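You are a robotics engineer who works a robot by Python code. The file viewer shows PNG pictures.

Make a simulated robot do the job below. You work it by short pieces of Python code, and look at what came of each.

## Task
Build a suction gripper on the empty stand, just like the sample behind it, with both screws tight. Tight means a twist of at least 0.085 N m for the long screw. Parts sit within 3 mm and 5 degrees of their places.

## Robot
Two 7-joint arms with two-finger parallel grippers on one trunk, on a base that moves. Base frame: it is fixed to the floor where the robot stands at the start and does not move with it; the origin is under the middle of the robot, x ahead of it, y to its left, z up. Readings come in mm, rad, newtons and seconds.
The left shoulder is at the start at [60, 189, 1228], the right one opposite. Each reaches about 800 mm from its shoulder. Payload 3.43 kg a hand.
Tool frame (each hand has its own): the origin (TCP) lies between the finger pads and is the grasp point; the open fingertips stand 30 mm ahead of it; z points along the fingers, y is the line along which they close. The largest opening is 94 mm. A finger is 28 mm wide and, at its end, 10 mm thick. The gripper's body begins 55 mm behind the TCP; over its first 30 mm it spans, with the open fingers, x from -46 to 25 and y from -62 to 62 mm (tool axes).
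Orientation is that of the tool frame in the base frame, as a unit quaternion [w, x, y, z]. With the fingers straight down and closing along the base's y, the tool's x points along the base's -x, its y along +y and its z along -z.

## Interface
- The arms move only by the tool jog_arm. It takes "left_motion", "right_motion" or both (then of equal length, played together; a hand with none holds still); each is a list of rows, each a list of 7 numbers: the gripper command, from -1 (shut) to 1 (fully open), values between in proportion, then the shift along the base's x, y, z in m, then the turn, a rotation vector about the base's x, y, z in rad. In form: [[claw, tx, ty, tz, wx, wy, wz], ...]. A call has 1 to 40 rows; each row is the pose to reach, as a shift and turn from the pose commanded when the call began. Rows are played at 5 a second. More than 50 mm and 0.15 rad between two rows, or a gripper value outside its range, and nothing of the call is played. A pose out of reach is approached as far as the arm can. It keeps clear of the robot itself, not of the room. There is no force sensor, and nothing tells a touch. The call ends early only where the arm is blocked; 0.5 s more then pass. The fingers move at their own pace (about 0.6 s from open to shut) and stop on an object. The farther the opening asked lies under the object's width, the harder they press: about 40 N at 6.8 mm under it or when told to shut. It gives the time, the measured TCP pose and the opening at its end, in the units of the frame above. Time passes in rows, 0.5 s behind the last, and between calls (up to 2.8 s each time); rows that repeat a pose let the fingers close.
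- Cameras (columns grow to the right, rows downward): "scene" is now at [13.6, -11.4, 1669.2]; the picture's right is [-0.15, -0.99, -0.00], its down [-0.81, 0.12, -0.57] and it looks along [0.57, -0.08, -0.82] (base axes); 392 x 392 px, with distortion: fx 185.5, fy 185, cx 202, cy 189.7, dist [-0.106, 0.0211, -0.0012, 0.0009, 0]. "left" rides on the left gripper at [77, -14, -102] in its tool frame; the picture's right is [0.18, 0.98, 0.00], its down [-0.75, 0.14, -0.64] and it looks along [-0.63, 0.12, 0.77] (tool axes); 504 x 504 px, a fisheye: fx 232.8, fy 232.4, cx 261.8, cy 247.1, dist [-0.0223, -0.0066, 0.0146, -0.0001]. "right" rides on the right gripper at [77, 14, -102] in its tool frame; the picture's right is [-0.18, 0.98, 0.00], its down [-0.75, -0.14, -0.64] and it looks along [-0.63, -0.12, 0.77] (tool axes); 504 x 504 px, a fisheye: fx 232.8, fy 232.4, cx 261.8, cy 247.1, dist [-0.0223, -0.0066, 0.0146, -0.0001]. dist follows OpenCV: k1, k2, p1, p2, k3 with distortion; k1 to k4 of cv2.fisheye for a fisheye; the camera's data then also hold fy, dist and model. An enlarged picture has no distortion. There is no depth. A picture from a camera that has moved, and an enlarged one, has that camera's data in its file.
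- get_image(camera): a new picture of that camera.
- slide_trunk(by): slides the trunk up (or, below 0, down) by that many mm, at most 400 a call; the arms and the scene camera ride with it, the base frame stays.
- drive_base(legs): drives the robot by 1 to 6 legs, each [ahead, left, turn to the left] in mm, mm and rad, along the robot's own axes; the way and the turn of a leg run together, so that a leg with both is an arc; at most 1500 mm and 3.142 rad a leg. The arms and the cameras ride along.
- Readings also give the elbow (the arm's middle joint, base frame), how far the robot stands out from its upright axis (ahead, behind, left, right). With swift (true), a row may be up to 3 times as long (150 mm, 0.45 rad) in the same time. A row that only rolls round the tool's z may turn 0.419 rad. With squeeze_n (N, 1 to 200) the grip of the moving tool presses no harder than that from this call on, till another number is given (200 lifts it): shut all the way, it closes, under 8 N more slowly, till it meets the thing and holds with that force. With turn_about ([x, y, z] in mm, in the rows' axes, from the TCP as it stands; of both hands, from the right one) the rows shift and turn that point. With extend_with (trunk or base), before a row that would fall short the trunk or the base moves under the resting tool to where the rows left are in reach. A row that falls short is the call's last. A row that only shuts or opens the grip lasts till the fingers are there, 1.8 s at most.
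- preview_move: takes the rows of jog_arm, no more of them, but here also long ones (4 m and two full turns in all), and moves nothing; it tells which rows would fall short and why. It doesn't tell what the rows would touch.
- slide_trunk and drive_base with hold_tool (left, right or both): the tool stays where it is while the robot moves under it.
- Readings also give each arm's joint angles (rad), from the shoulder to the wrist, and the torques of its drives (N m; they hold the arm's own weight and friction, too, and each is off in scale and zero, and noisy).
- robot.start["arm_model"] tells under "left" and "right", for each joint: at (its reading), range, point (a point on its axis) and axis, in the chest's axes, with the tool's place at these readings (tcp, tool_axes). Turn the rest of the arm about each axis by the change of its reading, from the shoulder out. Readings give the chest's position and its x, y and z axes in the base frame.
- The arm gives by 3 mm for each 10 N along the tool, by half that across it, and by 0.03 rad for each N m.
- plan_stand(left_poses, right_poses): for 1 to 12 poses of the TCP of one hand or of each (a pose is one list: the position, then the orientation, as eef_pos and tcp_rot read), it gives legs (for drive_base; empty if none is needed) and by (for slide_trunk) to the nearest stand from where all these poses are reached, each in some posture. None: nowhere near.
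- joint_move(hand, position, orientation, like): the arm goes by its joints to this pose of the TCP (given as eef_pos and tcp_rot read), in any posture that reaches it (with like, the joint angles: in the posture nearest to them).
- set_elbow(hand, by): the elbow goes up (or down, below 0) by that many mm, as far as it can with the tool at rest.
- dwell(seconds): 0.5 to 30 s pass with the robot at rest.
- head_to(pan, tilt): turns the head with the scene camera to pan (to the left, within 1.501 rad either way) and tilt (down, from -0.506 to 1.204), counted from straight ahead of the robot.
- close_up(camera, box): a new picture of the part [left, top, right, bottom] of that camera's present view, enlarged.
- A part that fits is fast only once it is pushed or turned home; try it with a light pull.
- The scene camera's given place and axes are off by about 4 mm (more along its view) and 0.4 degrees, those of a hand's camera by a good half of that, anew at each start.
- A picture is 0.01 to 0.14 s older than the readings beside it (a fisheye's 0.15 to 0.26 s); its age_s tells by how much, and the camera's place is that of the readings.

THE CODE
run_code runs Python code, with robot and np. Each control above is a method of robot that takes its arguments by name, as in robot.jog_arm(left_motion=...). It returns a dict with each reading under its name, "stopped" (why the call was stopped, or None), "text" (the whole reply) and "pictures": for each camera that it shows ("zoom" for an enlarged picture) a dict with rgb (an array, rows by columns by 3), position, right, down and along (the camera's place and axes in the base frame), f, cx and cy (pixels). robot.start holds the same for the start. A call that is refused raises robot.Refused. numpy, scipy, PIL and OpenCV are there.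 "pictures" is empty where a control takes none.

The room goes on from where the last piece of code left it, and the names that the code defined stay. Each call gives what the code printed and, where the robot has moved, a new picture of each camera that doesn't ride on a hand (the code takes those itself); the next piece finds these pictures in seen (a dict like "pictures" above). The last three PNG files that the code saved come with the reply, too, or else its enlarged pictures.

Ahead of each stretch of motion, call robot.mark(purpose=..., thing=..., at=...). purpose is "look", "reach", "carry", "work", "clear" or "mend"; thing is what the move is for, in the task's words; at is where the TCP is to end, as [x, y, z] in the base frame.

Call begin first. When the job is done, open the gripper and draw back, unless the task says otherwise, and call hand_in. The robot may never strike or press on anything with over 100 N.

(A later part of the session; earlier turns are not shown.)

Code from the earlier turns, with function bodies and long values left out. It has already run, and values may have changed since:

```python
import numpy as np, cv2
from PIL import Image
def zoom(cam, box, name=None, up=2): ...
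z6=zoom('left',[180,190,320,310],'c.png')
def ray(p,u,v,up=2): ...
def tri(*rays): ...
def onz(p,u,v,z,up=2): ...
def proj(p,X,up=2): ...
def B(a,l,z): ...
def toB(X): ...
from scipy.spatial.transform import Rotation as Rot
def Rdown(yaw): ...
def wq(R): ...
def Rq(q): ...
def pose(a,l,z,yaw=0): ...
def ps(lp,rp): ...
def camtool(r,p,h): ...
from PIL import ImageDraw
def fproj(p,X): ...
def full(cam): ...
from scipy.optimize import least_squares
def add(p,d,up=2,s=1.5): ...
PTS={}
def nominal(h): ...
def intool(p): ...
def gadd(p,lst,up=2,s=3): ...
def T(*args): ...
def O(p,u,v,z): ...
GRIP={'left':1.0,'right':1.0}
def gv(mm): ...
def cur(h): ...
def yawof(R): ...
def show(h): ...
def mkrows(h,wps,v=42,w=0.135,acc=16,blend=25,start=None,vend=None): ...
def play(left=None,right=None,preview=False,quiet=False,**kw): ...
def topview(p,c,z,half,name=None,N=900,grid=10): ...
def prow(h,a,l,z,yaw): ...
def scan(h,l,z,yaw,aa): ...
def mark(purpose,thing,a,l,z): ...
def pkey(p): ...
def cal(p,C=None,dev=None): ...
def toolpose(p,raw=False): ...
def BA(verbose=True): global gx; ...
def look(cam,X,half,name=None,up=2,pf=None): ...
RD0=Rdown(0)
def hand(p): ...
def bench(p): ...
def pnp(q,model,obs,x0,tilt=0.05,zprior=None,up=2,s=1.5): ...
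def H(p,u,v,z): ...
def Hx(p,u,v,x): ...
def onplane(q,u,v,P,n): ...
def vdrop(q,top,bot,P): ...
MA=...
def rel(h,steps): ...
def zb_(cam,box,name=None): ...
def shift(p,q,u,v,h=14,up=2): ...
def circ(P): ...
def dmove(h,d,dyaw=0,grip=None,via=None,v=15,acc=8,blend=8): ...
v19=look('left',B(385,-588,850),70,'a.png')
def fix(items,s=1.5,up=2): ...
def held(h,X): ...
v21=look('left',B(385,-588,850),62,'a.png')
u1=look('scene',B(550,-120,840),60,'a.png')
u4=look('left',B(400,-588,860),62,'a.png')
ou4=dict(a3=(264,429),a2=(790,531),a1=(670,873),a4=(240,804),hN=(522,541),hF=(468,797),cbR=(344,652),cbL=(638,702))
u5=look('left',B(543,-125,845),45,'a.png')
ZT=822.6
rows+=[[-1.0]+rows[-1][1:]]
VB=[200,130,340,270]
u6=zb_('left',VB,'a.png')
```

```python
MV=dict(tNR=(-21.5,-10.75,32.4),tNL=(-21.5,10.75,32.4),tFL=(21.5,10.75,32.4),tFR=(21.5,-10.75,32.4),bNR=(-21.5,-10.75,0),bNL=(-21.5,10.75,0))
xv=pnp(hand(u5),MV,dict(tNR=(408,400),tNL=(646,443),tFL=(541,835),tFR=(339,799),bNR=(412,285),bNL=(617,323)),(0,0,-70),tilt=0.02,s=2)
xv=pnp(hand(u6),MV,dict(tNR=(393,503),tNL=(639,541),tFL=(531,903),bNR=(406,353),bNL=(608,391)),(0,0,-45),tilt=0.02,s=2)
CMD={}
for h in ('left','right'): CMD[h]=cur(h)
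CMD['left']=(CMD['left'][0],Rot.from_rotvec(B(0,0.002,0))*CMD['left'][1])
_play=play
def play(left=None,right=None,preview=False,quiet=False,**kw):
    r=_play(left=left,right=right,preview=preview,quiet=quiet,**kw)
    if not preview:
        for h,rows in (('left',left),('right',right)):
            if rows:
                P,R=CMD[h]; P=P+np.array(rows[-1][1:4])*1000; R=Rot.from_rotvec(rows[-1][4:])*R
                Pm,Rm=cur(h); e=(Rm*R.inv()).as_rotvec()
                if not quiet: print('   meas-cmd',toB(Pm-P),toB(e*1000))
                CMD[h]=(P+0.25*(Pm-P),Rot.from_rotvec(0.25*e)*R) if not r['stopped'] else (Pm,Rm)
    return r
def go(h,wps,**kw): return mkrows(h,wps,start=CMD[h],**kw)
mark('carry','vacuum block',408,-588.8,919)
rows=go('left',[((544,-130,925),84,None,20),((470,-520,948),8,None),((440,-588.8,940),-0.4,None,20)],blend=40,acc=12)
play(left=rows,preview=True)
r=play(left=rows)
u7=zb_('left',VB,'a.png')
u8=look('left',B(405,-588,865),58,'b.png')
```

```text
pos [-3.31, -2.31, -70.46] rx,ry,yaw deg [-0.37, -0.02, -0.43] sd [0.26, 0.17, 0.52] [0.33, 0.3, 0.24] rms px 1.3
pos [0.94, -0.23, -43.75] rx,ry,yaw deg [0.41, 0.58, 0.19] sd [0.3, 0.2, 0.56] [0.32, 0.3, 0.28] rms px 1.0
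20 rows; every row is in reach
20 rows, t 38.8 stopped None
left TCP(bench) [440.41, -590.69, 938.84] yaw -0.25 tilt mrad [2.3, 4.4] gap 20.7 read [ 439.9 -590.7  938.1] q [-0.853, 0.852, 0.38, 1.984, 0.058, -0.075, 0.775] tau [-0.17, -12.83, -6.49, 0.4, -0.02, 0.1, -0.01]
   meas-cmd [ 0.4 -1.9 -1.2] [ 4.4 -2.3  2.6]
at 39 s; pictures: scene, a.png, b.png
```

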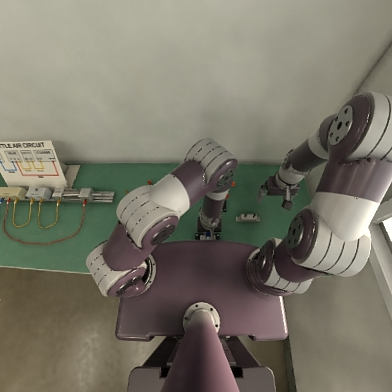

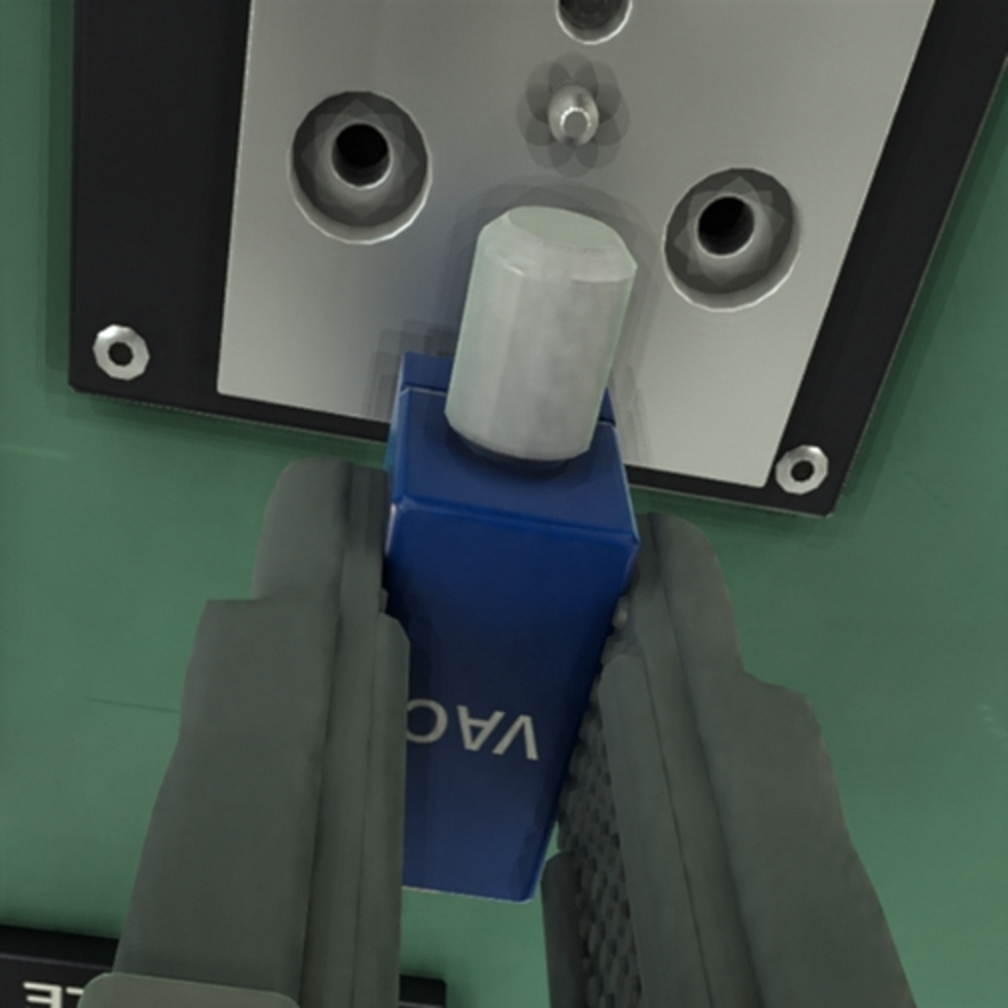

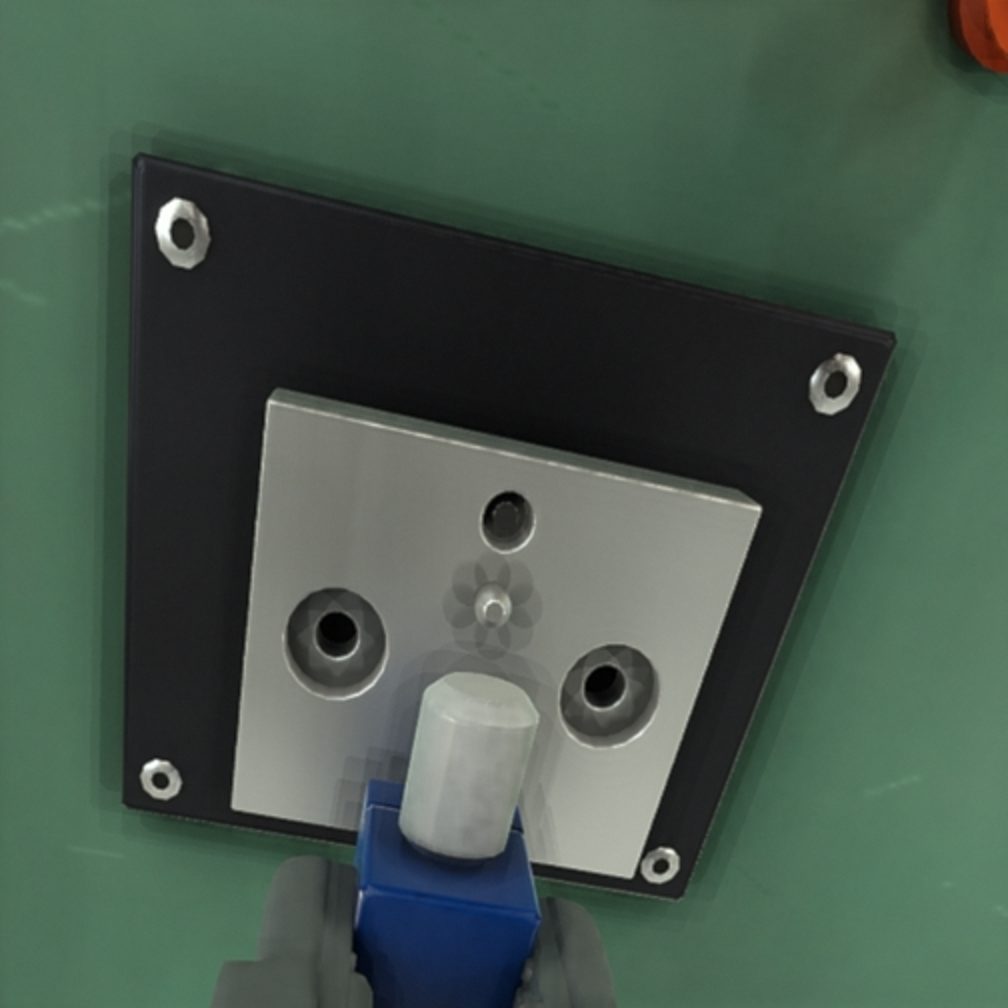

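```python
fix([(u8,dict(NR=(183,233),NL=(835,384),FR=(161,779),FL=(660,865))),(u7,dict(FR=(121,352),FL=(802,469)))])
ou8=dict(a3=(268,401),a2=(762,509),a1=(633,878),a4=(231,808),hN=(509,521),cbR=(336,643),cbL=(609,696))
xa2=pnp(bench(u8),MA,ou8,(408,-588,875),tilt=0.003)
xah=pnp(hand(u8),MA,ou8,(-32,0,-64),tilt=0.01)
print('pin',T((u4,506,631),(u7,574,123)))
def heldpt(h,x,m): return np.round(held(h,x[:3]+Rot.from_rotvec([x[3],x[4],0]).apply(Rot.from_rotvec([0,0,x[5]]).apply(m))),2)
for m in [(-10,0,0),(10,0,0)]: print(heldpt('left',xv,m).tolist())
def overlay(p,pts,name,frame=None,up=2):
    q=frame or bench(p); im=Image.fromarray(p['rgb']).resize((p['rgb'].shape[1]*up,p['rgb'].shape[0]*up),Image.BICUBIC); d=ImageDraw.Draw(im)
    for X in pts:
        uv=(fproj(q,X)+0.5)*up-0.5
        if len(uv)==1:
            u,v=uv[0]; d.line([u-7,v,u+7,v],fill=(255,255,0)); d.line([u,v-7,u,v+7],fill=(255,255,0))
        else: d.line([tuple(x) for x in uv],fill=(255,255,0))
    im.save(name)
u9=look('right',B(440,-588,895),36)
overlay(u9,[heldpt('left',xv,m) for m in list(MV.values())+[(21.5,-10.75,0)]]+[xa2[:3]+Rot.from_rotvec([0,0,xa2[5]]).apply(m) for m in MA.values()],'a.png')
```

```text
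fix [-0.59, -1.65, 0.83, -0.5, 0.12, -0.92] sd [0.23, 0.23, 0.29] res px [1.1, -1.2, -0.3, 0.3, -1.2, -0.2, 0.8, 0.7, -1.4, -0.6, 0.2, 0.8]
pos [407.76, -588.89, 874.6] rx,ry,yaw deg [0.0, 0.01, -0.39] sd [0.11, 0.09, 0.4] [0.17, 0.17, 0.13] rms px 0.8
pos [-31.55, 2.74, -65.02] rx,ry,yaw deg [-0.07, 0.13, -0.06] sd [0.11, 0.1, 0.42] [0.45, 0.45, 0.14] rms px 0.8
pin (array([ 398.1, -588.8,  879.7]), [0.08, 0.08])
[430.2, -592.1, 895.97]
[450.2, -592.14, 895.81]
at 39 s; pictures: a.png
```

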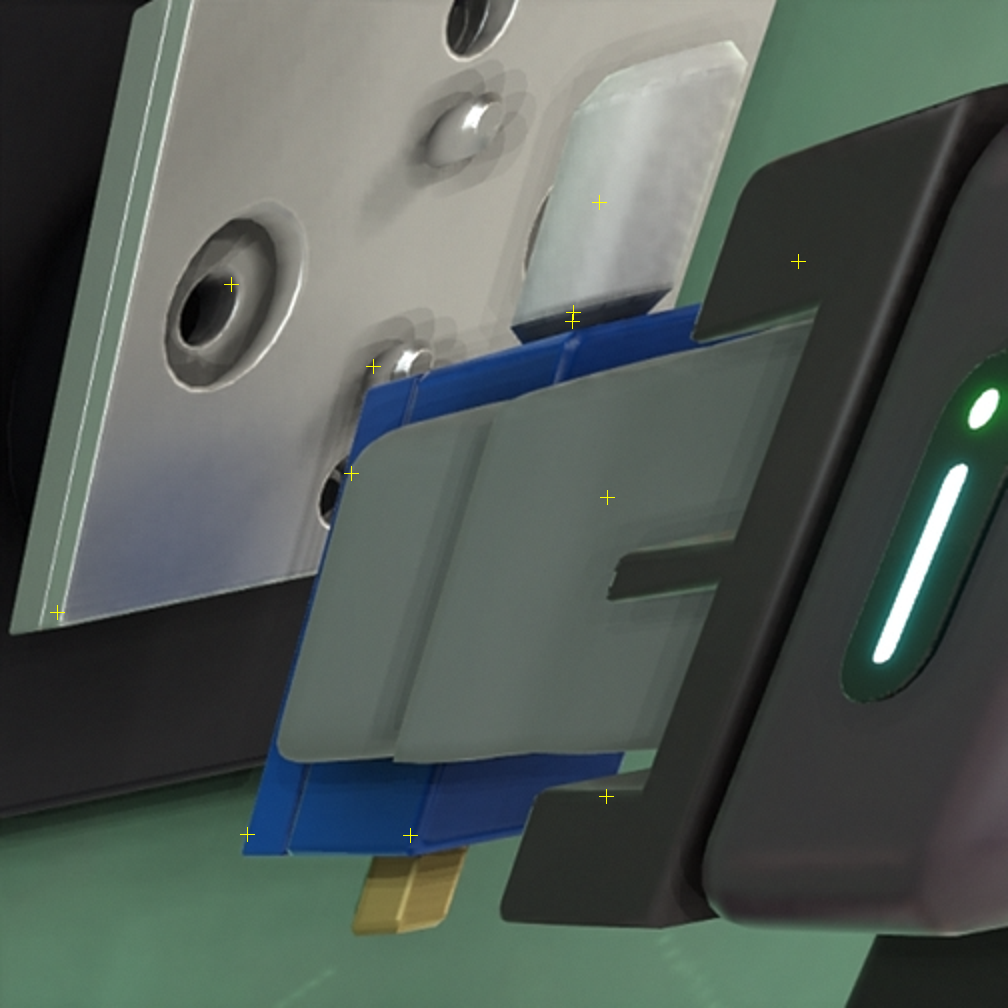

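```python
for k,m in MA.items(): PTS['A'+k]=B(*(xa2[:3]+Rot.from_rotvec([0,0,xa2[5]]).apply(m)))
PTS['ApN']=B(398.0,-588.85,879.8)
fix([(u9,dict(Aa4=(63,622),AcbR=(235,296),ApN=(488,117)))],s=2.5)
def mpnp(views,model,x0,tilt=0.02,up=2):
    def res(x):
        o=[]
        for q,obs,s in views:
            M=np.array([model[k] for k in obs],float); uv=(np.array(list(obs.values()))+0.5)/up-0.5
            X=Rot.from_rotvec([x[3],x[4],0]).apply(Rot.from_rotvec([0,0,x[5]]).apply(M))+x[:3]
            o+=list(((fproj(q,X)-uv)*up/s).ravel())
        return o+[x[3]/tilt,x[4]/tilt]
    sol=least_squares(res,np.array(list(x0[:3])+[0,0,np.radians(x0[3]) if len(x0)>3 else 0],float))
    x=sol.x; sd=np.sqrt(np.diag(np.linalg.inv(sol.jac.T@sol.jac)))
    print('pos',np.round(x[:3],2).tolist(),'rx,ry,yaw deg',np.round(np.degrees(x[3:]),2).tolist(),'sd',np.round(sd[:3],2).tolist(),np.round(np.degrees(sd[3:]),2).tolist(),'res',np.round(sol.fun[:-2],1).tolist())
    return x
MV['bFR']=(21.5,-10.75,0)
xvb=mpnp([(bench(u7),dict(tNR=(393,503),tNL=(639,541),tFL=(531,903),bNR=(406,353),bNL=(608,391)),2.5),(bench(u9),dict(bNR=(367,389),bFR=(243,855),tNR=(573,337),tFR=(412,855)),3)],MV,(440,-592,896))
```

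```text
fix [-0.5, -0.69, -0.61, -0.78, 0.2, 0.23] sd [0.39, 0.45, 0.61] res px [0.5, -1.4, 2.7, -2.6, -3.8, 2.3]
pos [441.14, -592.06, 894.43] rx,ry,yaw deg [0.21, 0.23, -0.13] sd [0.14, 0.18, 0.23] [0.32, 0.28, 0.27] res [1.3, -0.2, -0.6, 0.5, 0.3, -1.4, -0.9, 1.8, -0.8, 0.8, 0.9, 0.0, 0.8, -1.2, -0.9, -0.4, -0.8, -0.7]
at 39 s; pictures: none, as the robot has not moved
```

```python
def dm(h,d,dyaw=0,grip=None,via=None,v=15,acc=8,blend=8):
    P,R=CMD[h]; p=toB(P); R2=Rot.from_euler('z',np.radians(dyaw))*R
    w=[(tuple(p+np.array(x)),R2,None) for x in (via or [])]+[(tuple(p+np.array(d)),R2,grip)]
    return mkrows(h,w,v=v,acc=acc,blend=blend,start=(P,R))
P,R=cur('left'); inh=(R*RD0.inv()).inv().apply(B(*xvb[:3])-P); print('in hand',inh)
r=play(left=dm('left',(-33.2,3.2,-12),-0.25,via=[(-31,3.2,-6)]))
u10=look('left',B(390,-588,865),58,'a.png')
u11=look('right',B(415,-595,885),36,'b.png')
```

```text
in hand [  1.9  -0.2 -45.2]
5 rows, t 40.2 stopped None
left TCP(bench) [407.17, -587.59, 928.36] yaw -0.90 tilt mrad [2.5, -2.6] gap 20.7 read [ 407.  -588.2  927.1] q [-0.934, 0.855, 0.443, 2.012, 0.003, -0.175, 0.899] tau [-0.46, -12.04, -5.57, 1.13, -0.09, -0.06, 0.06]
   meas-cmd [ 0.3 -1.5  0.6] [-3.7 -1.9 -5. ]
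at 40 s; pictures: scene, a.png, b.png
```

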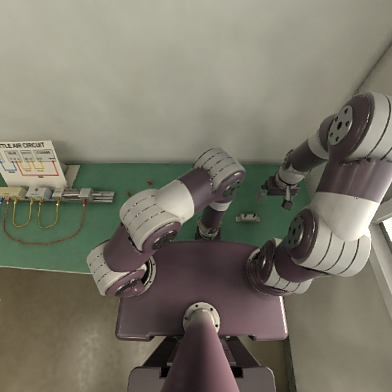

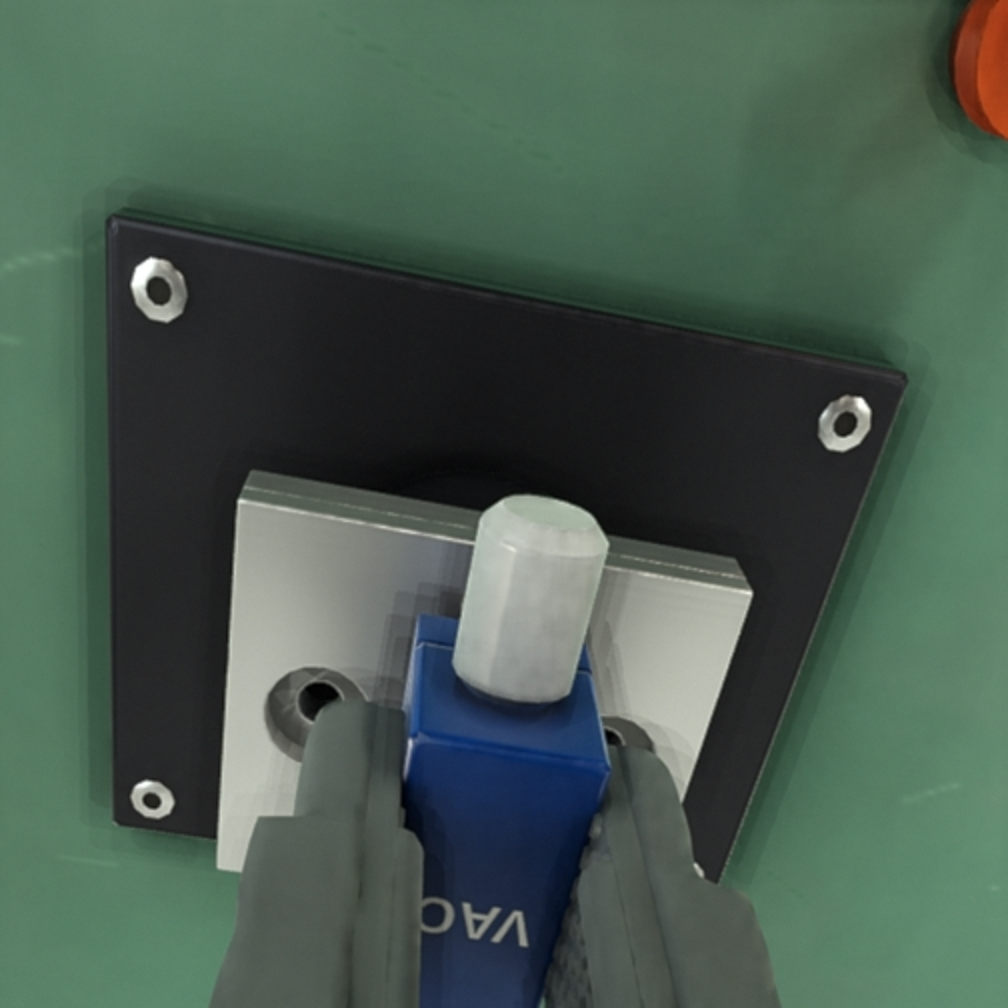

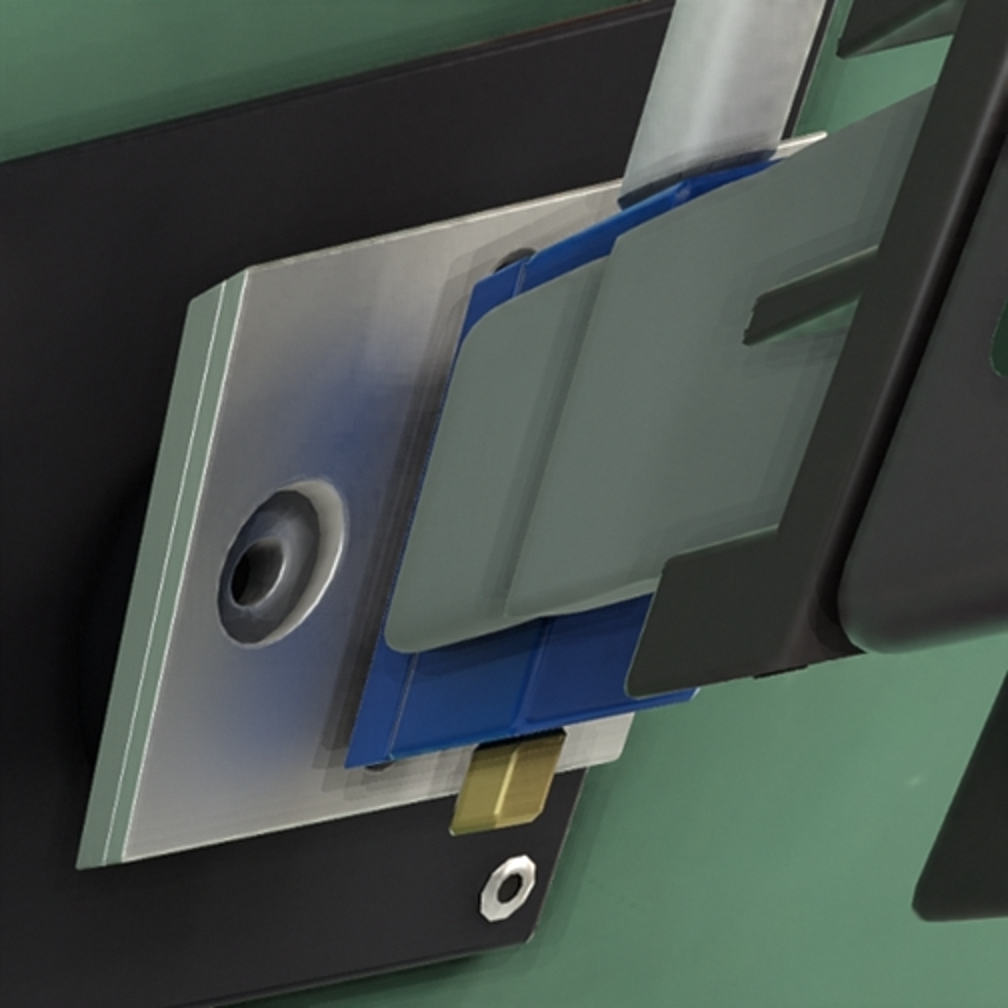

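```python
fix([(u10,dict(NR=(159,290),NL=(845,423),FR=(153,799),Aa3=(239,499),Aa2=(752,593),Aa4=(216,868)))])
fix([(u11,dict(FL=(508,888),Aa3=(246,270),Aa4=(123,862),Aa2=(826,133),AcbR=(283,562)))],s=2.5)
xvb=mpnp([(bench(u10),dict(tNR=(410,741),tNL=(609,769),bNR=(419,615)),2.5),(bench(u11),dict(bNR=(473,285),bFR=(344,768),tNR=(684,187),tFR=(518,733)),3)],MV,(408,-589,883))
print(held('left',inh))
```

```text
fix [-0.03, 0.25, 0.24, -0.03, -0.04, 0.16] sd [0.2, 0.2, 0.3] res px [1.1, -0.7, -0.3, -0.3, -1.2, 0.3, -0.9, 1.2, 0.3, -0.6, 1.1, 0.3]
fix [-0.64, -0.96, 0.34, -0.26, 0.84, 0.7] sd [0.38, 0.43, 0.56] res px [1.9, -0.3, 0.2, -0.1, -2.0, -1.1, 2.9, -1.8, -4.4, 2.5]
pos [408.83, -588.17, 883.85] rx,ry,yaw deg [-0.78, 0.35, -0.64] sd [0.19, 0.25, 0.3] [0.42, 0.36, 0.43] res [0.4, -1.6, -0.0, -0.3, -1.7, 0.7, 1.4, 0.3, 1.0, -0.2, 0.5, 0.5, -0.9, 0.7]
[ 409.2 -587.7  883.4]
at 40 s; pictures: none, as the robot has not moved
```

```python
r=play(left=rel('left',[(-1,-1.1,-0.8,-1.5,0.2),(-1,-1.1,-0.8,-4,0.2),(-1,-1.1,-0.8,-6.5,0.2),(-1,-1.1,-0.8,-8.5,0.2),(-1,-1.1,-0.8,-9.8,0.2)]))
u12=look('left',B(390,-588,865),58,'a.png')
u13=look('right',B(415,-595,885),36,'b.png')
```

```text
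5 rows, t 41.4 stopped None
left TCP(bench) [405.49, -587.98, 919.79] yaw -0.26 tilt mrad [1.3, -0.8] gap 20.7 read [ 405.2 -588.8  919.7] q [-0.937, 0.88, 0.447, 1.99, 0.003, -0.178, 0.913] tau [0.06, -8.76, -4.25, 0.05, -0.1, -0.05, 0.01]
   meas-cmd [-0.4 -0.7  1.7] [-0.9 -0.3  3.9]
at 41 s; pictures: scene, a.png, b.png
```

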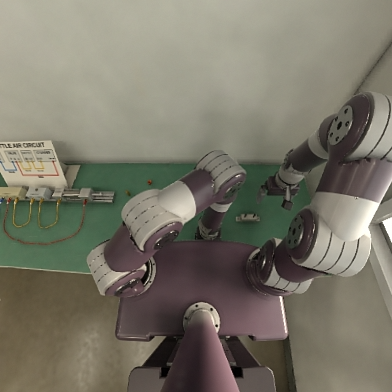

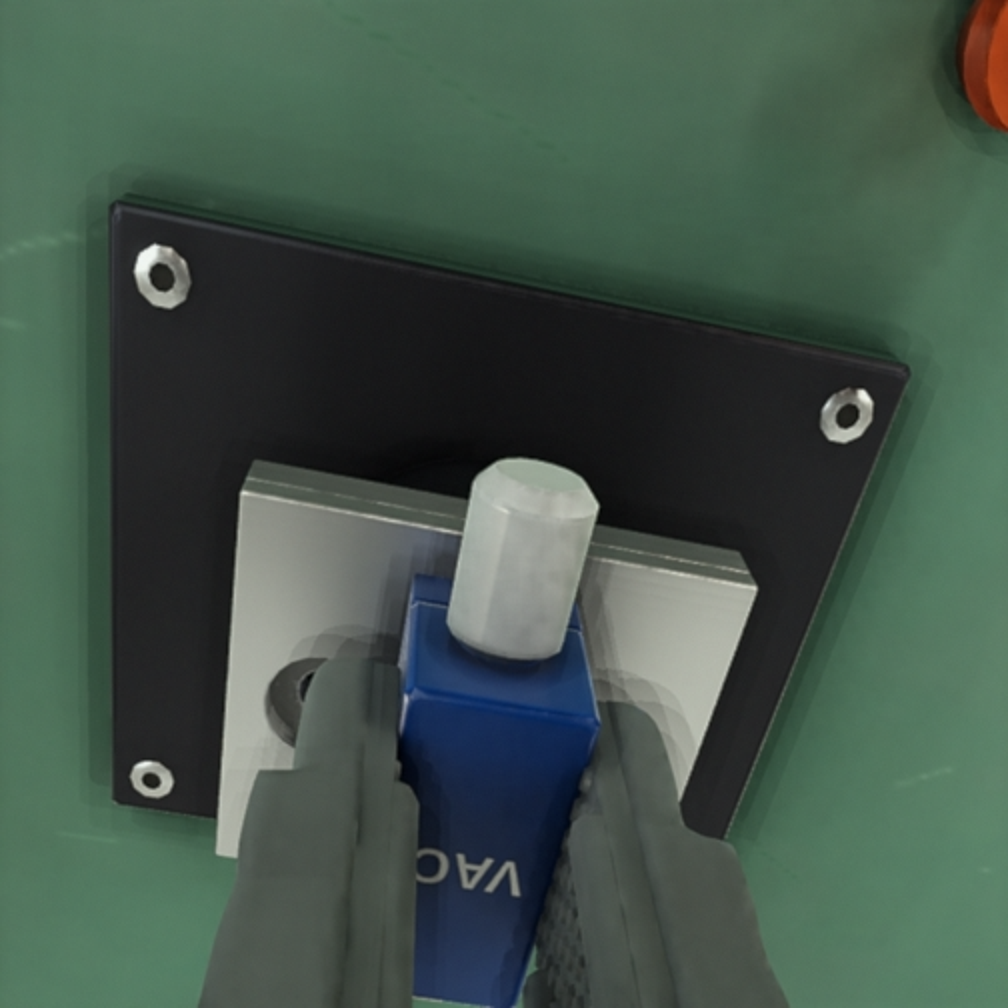

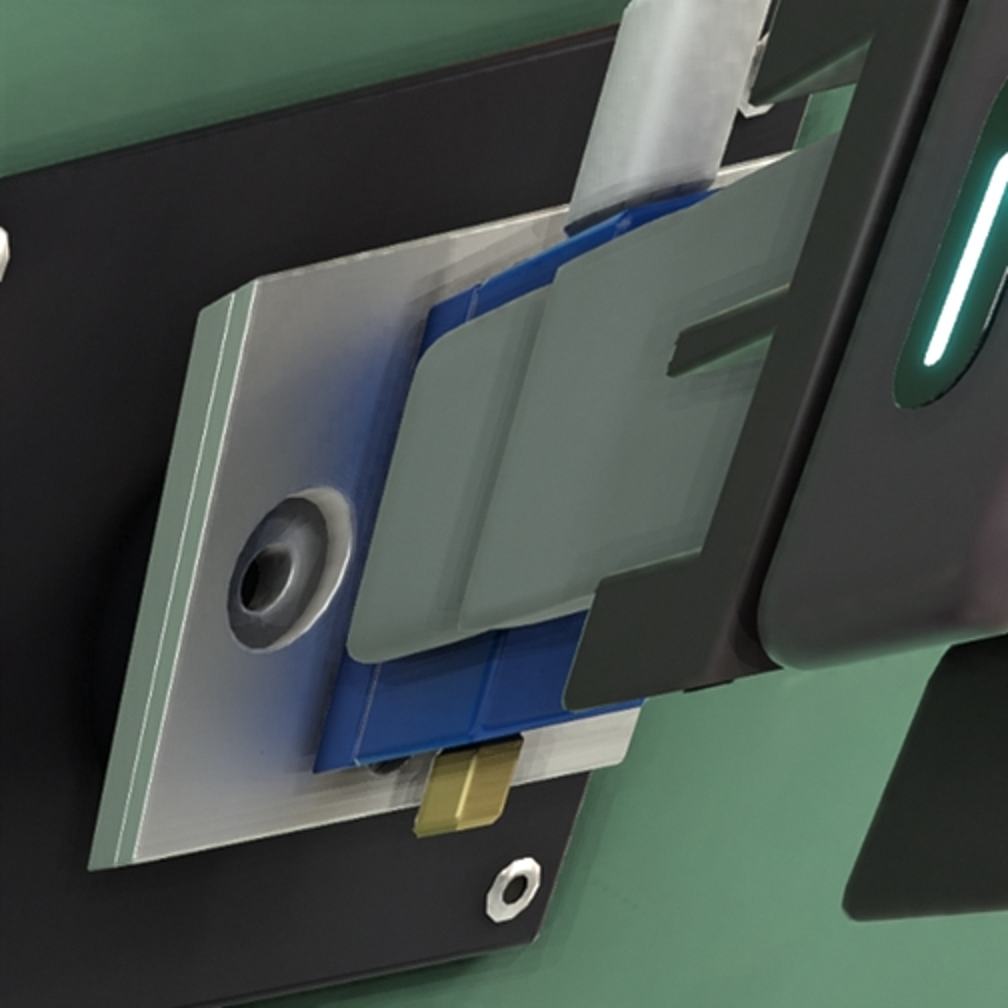

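```python
fix([(u12,dict(NR=(162,276),NL=(847,415),FR=(152,779),Aa3=(242,490),Aa2=(758,588),Aa4=(216,855)))])
fix([(u13,dict(FL=(513,889),Aa3=(258,280),Aa4=(135,863),AcbR=(292,569)))],s=2.5)
xvb=mpnp([(bench(u12),dict(tNR=(406,692),tNL=(599,722),bNR=(416,574)),2.5),(bench(u13),dict(bNR=(430,309),bFR=(313,773),tNR=(626,215),tFR=(476,738)),3)],MV,(408,-589,875))
print(held('left',inh))
```

```text
fix [1.01, -0.22, 0.24, -0.12, -0.21, -0.46] sd [0.2, 0.19, 0.28] res px [1.4, -1.0, -0.0, 0.0, -1.7, -0.1, -0.4, 1.5, -0.3, 0.1, 0.2, -0.4]
fix [-0.97, -0.92, -0.22, -0.48, 0.85, 0.91] sd [0.39, 0.44, 0.6] res px [3.2, -1.6, -0.3, 0.1, -0.8, -1.6, -2.7, 0.9]
pos [407.88, -589.26, 875.67] rx,ry,yaw deg [-0.5, -0.11, -0.26] sd [0.2, 0.26, 0.32] [0.44, 0.38, 0.44] res [0.9, -0.4, 0.6, 0.2, -1.6, 1.1, 0.6, 0.2, 1.0, -1.1, -0.7, 0.3, -1.1, -0.4]
[ 408.3 -588.9  874.8]
at 41 s; pictures: none, as the robot has not moved
```

```python
mark('work','vacuum block',406,-588,917)
pR=full('right'); c=fproj(cal(pR),B(415,-595,885))[0]; RB=[float(round(v)) for v in (c[0]-20,c[1]-20,c[0]+20,c[1]+20)]
k0=zb_('right',RB)
r=play(left=rel('left',[(-1,0,0,-2),(-1,0,0,-4)]))
k1=zb_('right',RB,'a.png')
def uvof(p,X): return (fproj(bench(p),X)[0]+0.5)*2
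for n,X in [('vac bFR',(429.4,-600,875.7)),('vac brass',(437,-590,890)),('adapter a4',toB(PTS['Aa4'])),('cbR',toB(PTS['AcbR']))]:
    print(n,shift(k0,k1,*uvof(k0,X)))
print(uvof(k0,(429.4,-600,876.7))-uvof(k0,(429.4,-600,875.7)))
```

```text
2 rows, t 42.0 stopped None
left TCP(bench) [405.53, -588.01, 919.71] yaw -0.24 tilt mrad [1.7, -1.2] gap 20.7 read [ 405.2 -588.8  919.7] q [-0.937, 0.881, 0.447, 1.988, 0.003, -0.178, 0.913] tau [-0.54, -5.55, -3.15, -0.34, 0.0, -0.19, -0.05]
   meas-cmd [-0.3 -0.6  5.2] [-1.1 -0.6  3.2]
vac bFR [-2.12, 4.33, 1.0]
vac brass [-2.26, 4.39, 0.98]
adapter a4 [-1.73, 4.33, 1.0]
cbR [-1.87, 4.53, 0.99]
[ 4.4 -0.9]
at 42 s; pictures: scene, a.png
```

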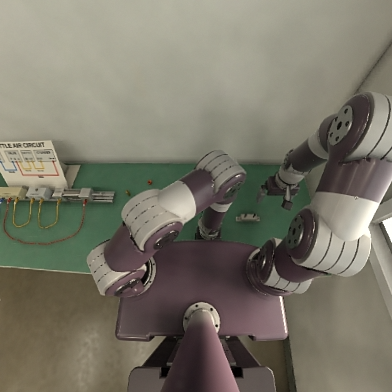

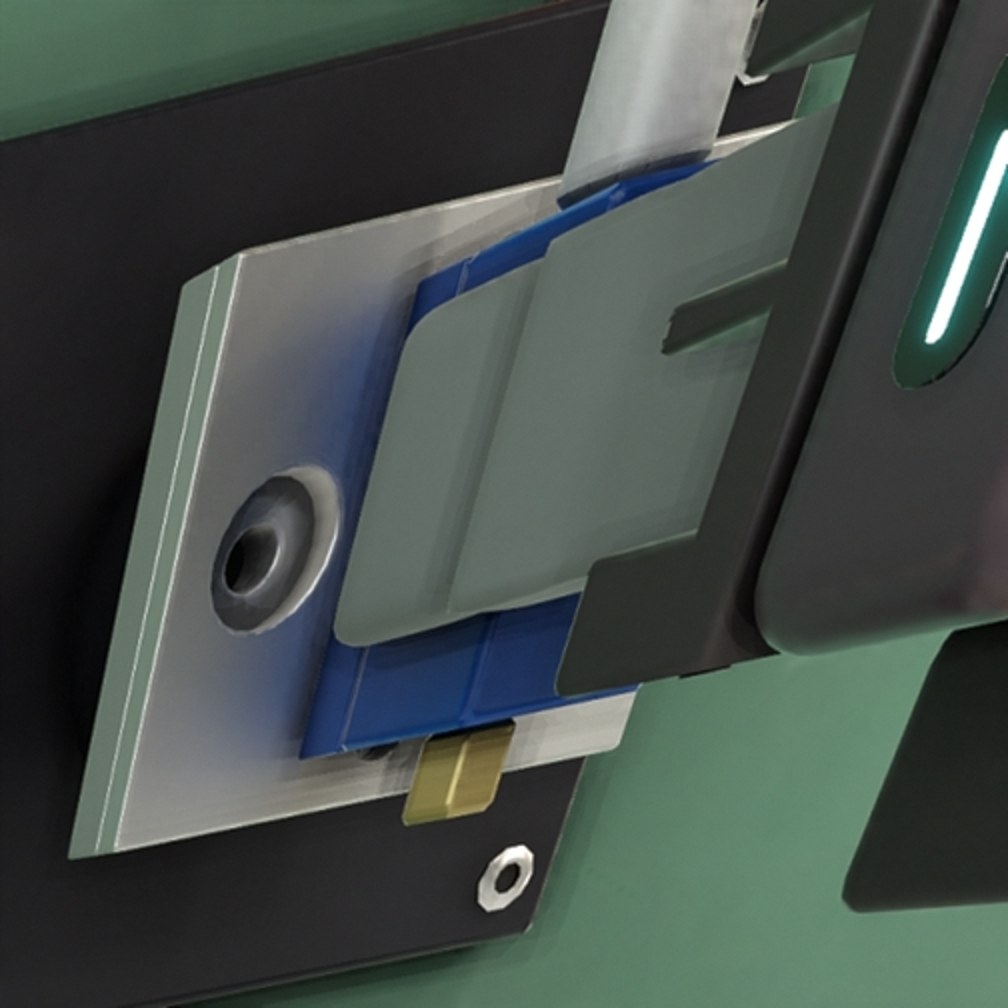

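```python
mark('clear','vacuum block',406,-588,950)
P,R=CMD['left']; print(toB(P))
CMD['left']=(B(405.9,-587.5,914.3),R)
rows=rel('left',[(-1,0,0,4.5),(gv(34),0,0,5.5),(gv(34),0,0,6)])
GRIP['left']=gv(34)
P,R=CMD['left']
def chain(h,rows,wps,**kw):
    P,R=CMD[h]; d=np.array(rows[-1][1:4]); dR=Rot.from_rotvec(rows[-1][4:]); g=GRIP[h]; GRIP[h]=rows[-1][0]
    r2=mkrows(h,wps,start=(P+d*1000,dR*R),**kw); GRIP[h]=g
    return rows+[[x[0]]+[float(v) for v in np.array(x[1:4])+d]+[float(v) for v in (Rot.from_rotvec(x[4:])*dR).as_rotvec()] for x in r2]
yw=20; off=6*np.array([np.cos(np.radians(yw)),np.sin(np.radians(yw))])
sp=np.array([369.7,-134.6])-off
rows=chain('left',rows,[((406,-587.5,960),0,None,18),((450,-380,960),8,None),((sp[0]+5,sp[1]-15,935),yw,gv(36)),((sp[0],sp[1],903),yw,None,18)],blend=22,acc=12)
play(left=rows,preview=True)
r=play(left=rows[:6],quiet=True)
mark('reach','near spacer',sp[0],sp[1],881)
rows=go('left',[((408,-570,962),0,None,18),((450,-380,960),8,None),((sp[0]+5,sp[1]-15,935),yw,gv(36)),((sp[0],sp[1],903),yw,None,18)],blend=25,acc=14)
k2=look('left',B(400,-588,875),58,'b.png')
r=play(left=rows)
k3=look('left',B(369.7,-134.6,850),32,'a.png')
```

```text
[ 405.7 -587.6  915.8]
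21 rows; every row is in reach
16 rows, t 48.1 stopped None
left TCP(bench) [362.79, -137.8, 902.5] yaw 20.00 tilt mrad [-0.7, -1.5] gap 35.7 read [ 363.5 -137.9  903.4] q [1.077, 0.892, 0.532, 1.932, -0.002, -0.215, -0.742] tau [-0.36, -11.54, -5.21, 0.78, -0.02, -0.04, 0.01]
   meas-cmd [-1.3 -1.1 -0.5] [-1.5  0.7  0.1]
at 48 s; pictures: scene, b.png, a.png
```

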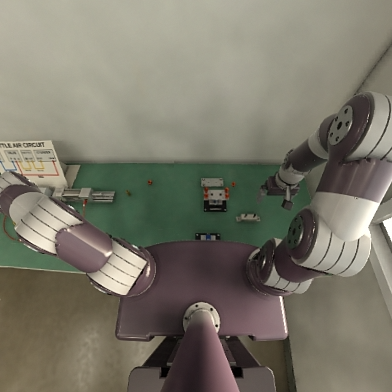

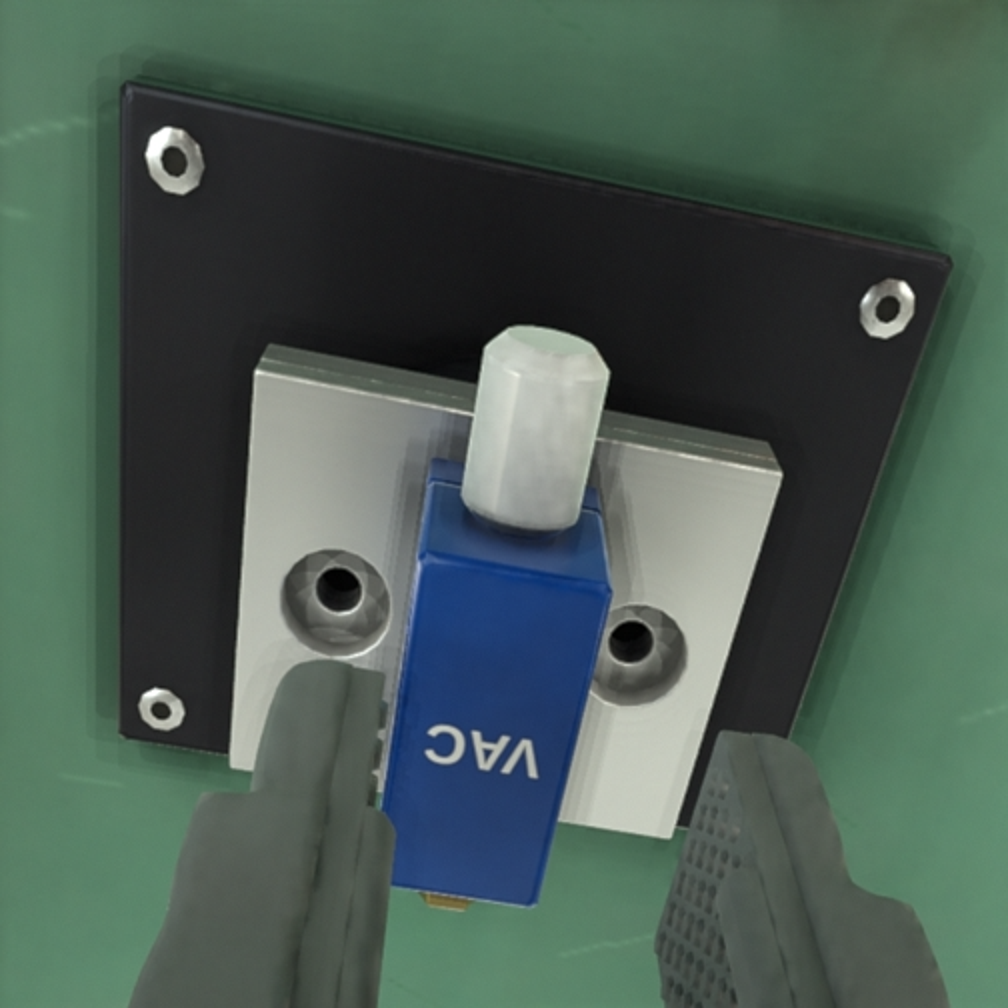

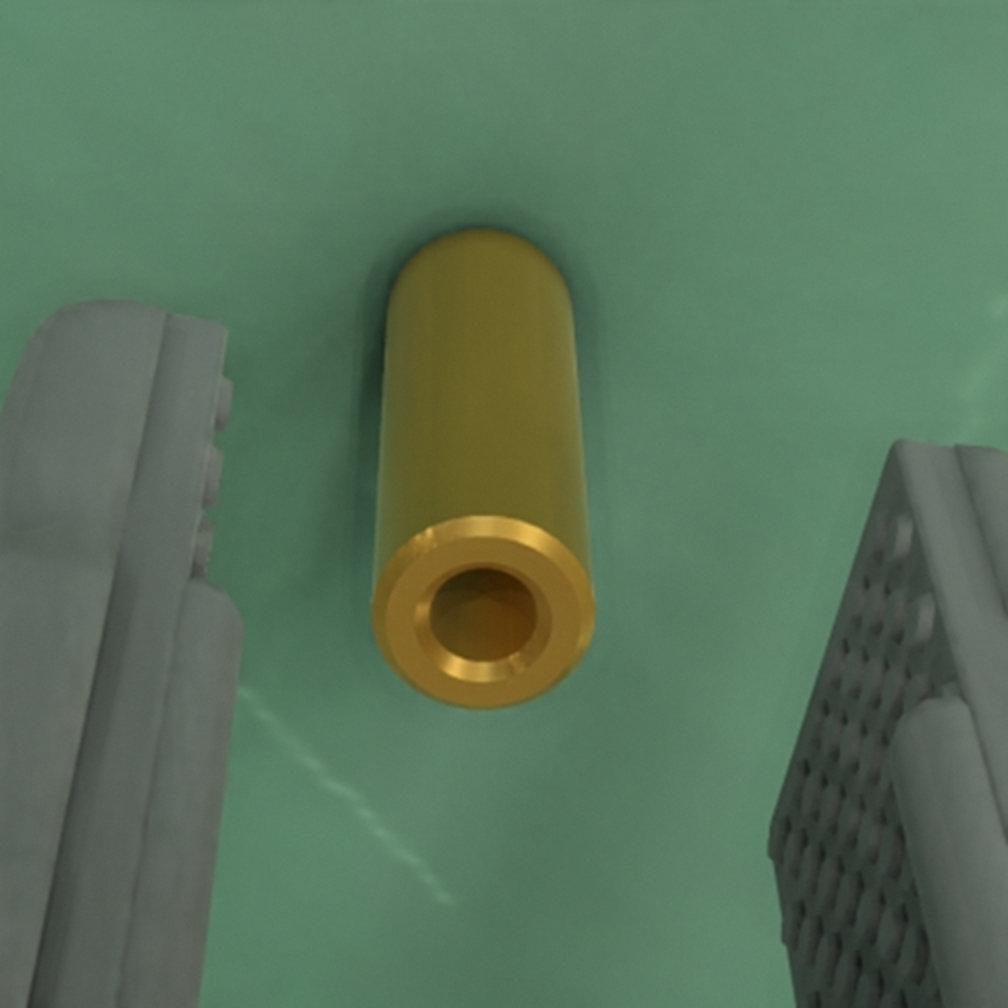

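```python
fix([(k2,dict(NR=(175,161),NL=(887,309),FR=(162,709),Aa3=(255,371),Aa2=(783,474),Aa4=(229,768),Aa1=(671,838)))])
xv2=mpnp([(bench(k2),dict(tNR=(418,556),tNL=(612,590),tFL=(539,907),bNR=(433,458),bNL=(596,487)),2)],MV,(408,-589,875),tilt=0.003)
for z in (863.5,864.6,866):
    print(z,'top',O(k3,483,622,z),'outer',circ([O(k3,u,v,z-0.9) for u,v in [(371,615),(595,617),(484,515),(400,548),(566,545)]]),'bore',circ([O(k3,u,v,z-0.9) for u,v in [(429,615),(538,615),(484,567),(483,662)]]))
print('bottom',circ([O(k3,u,v,ZT+0.9) for u,v in [(481,229),(388,305),(573,305),(420,246),(545,250)]]))
```

```text
fix [-0.31, -0.08, 0.11, -0.15, 0.25, -0.75] sd [0.21, 0.21, 0.29] res px [0.9, -1.5, -0.0, -0.2, -2.2, -0.1, 0.9, 0.5, -0.5, 0.7, 1.0, -0.5, -0.5, 1.0]
pos [407.06, -588.96, 876.98] rx,ry,yaw deg [0.02, 0.12, 0.29] sd [0.34, 0.16, 0.84] [0.16, 0.16, 0.32] res [0.3, -0.6, 0.2, -1.0, -0.1, 0.1, -1.1, 0.7, 0.6, 1.1]
863.5 top [ 369.7 -136.   863.5] outer [369.75, -135.98, 7.15, 0.03] bore [369.75, -135.97, 3.48, 0.0]
864.6 top [ 369.2 -136.4  864.6] outer [369.19, -136.32, 7.09, 0.03] bore [369.19, -136.31, 3.45, 0.0]
866 top [ 368.5 -136.8  866. ] outer [368.48, -136.75, 7.02, 0.03] bore [368.48, -136.74, 3.42, 0.0]
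bottom [367.76, -137.14, 6.99, 0.09]
at 48 s; pictures: none, as the robot has not moved
```

```python
rows=dm('left',(0.1,-1.05,-19.9),grip=gv(21),v=12)
rows[0][0]=gv(33); rows[1][0]=gv(27)
rows+=[[-1.0]+rows[-1][1:]]
r=play(left=rows)
SB=[215,150,315,250]
k4=zb_('left',SB,'a.png')
```

```text
5 rows, t 49.7 stopped None
left TCP(bench) [363.14, -137.28, 881.94] yaw 19.95 tilt mrad [4.9, -2.3] gap 12.9 read [ 362.3 -139.1  882.3] q [1.079, 0.998, 0.478, 1.918, -0.017, -0.257, -0.728] tau [0.12, -12.22, -4.47, 0.87, -0.04, -0.03, 0.02]
   meas-cmd [-0.7  0.7 -1. ] [-1.9 -5.  -0.8]
at 50 s; pictures: scene, a.png
```

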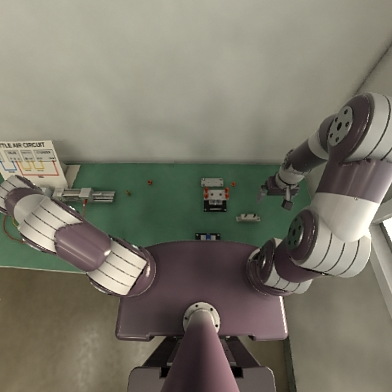

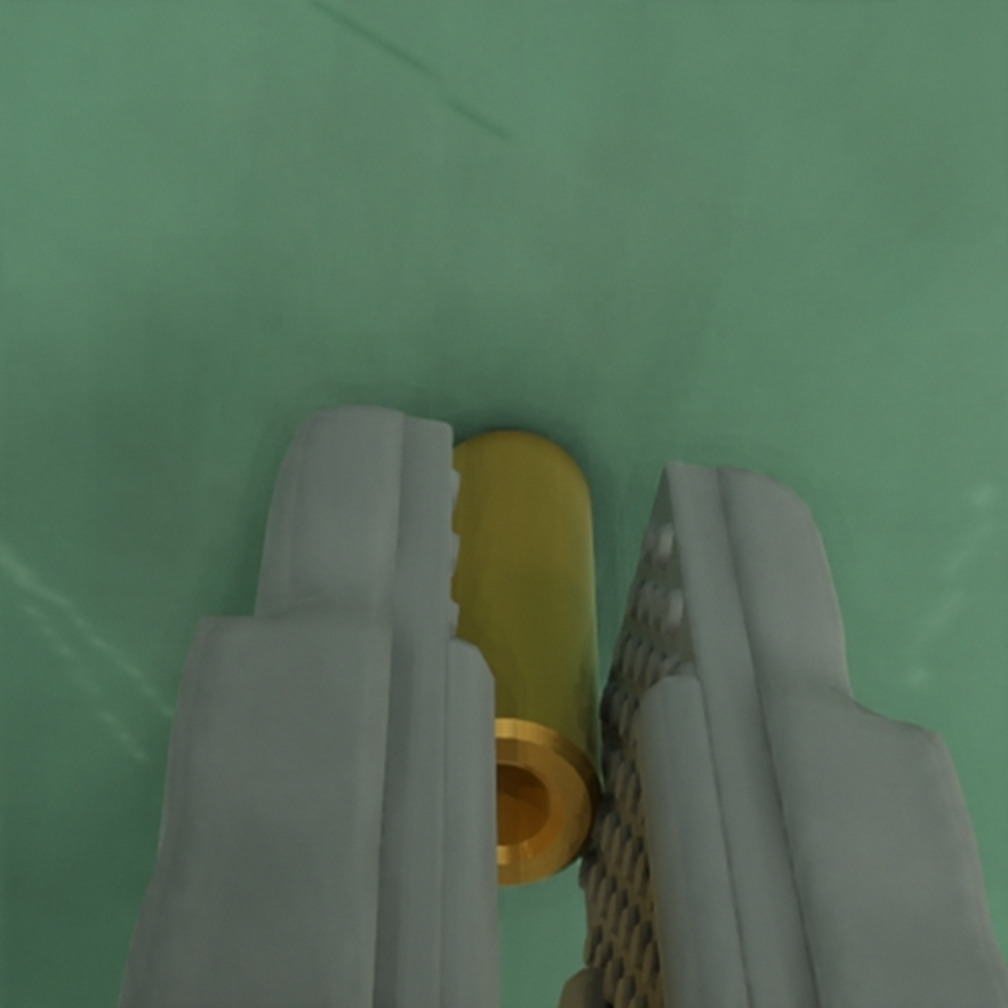

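```python
def circr(P,r):
    P=np.array(P)[:,:2]; c0=np.array(circ(np.c_[P,np.zeros(len(P))])[:2])
    s=least_squares(lambda c:np.linalg.norm(P-c,axis=1)-r,c0); return np.round([*s.x,np.sqrt(np.mean(s.fun**2))],2).tolist()
arc=[(455,446),(480,434),(508,430),(545,437),(575,460),(591,495)]
for z in (-57.5,-58.5,-59.5): print(z,circr([H(k4,u,v,z) for u,v in arc],7),circ([H(k4,u,v,z) for u,v in arc]))
for z in (-16,-17,-18): print(z,circr([H(k4,u,v,z) for u,v in [(497,763),(530,772),(550,805),(532,838),(498,847)]],3.42),circr([H(k4,u,v,z) for u,v in [(497,718),(540,724),(580,752),(600,800)]],7))
print(toB(PTS['AcbL']),toB(PTS['AcbR']))
mark('carry','near spacer',407.9,-561.9,929)
rows=go('left',[((365,-145,935),15,None,20),((440,-400,952),-50,None),((408,-540,950),-90,None,25),((407.9,-561.7,941),-90,None,10)],blend=30,acc=12)
play(left=rows,preview=True)
r=play(left=rows)
k5=zb_('left',SB,'a.png')
k6=look('left',B(408,-560,865),66,'b.png')
k7=look('right',B(408,-575,895),36,'c.png')
```

```text
-57.5 [5.34, 0.49, 0.02] [5.35, 0.49, 7.01, 0.02]
-58.5 [5.8, 0.61, 0.02] [5.86, 0.6, 7.05, 0.02]
-59.5 [6.25, 0.73, 0.03] [6.37, 0.71, 7.09, 0.02]
-16 [6.08, -0.39, 0.05] [6.01, -0.63, 0.04]
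-17 [6.76, -0.22, 0.07] [6.65, -0.45, 0.04]
-18 [7.45, -0.04, 0.09] [7.28, -0.27, 0.04]
[ 407.9 -567.9  874.6] [ 407.6 -609.9  874.6]
25 rows; every row is in reach
25 rows, t 55.0 stopped None
left TCP(bench) [408.27, -564.41, 941.2] yaw -89.69 tilt mrad [2.8, 1.8] gap 12.9 read [ 408.  -565.5  941.5] q [-0.88, 0.766, 0.511, 2.059, 0.021, -0.197, -0.724] tau [0.14, -12.04, -6.09, 0.17, -0.13, -0.47, 0.03]
   meas-cmd [ 0.4 -2.7  0.2] [ 1.8 -2.8  5.4]
at 55 s; pictures: scene, a.png, b.png, c.png
```

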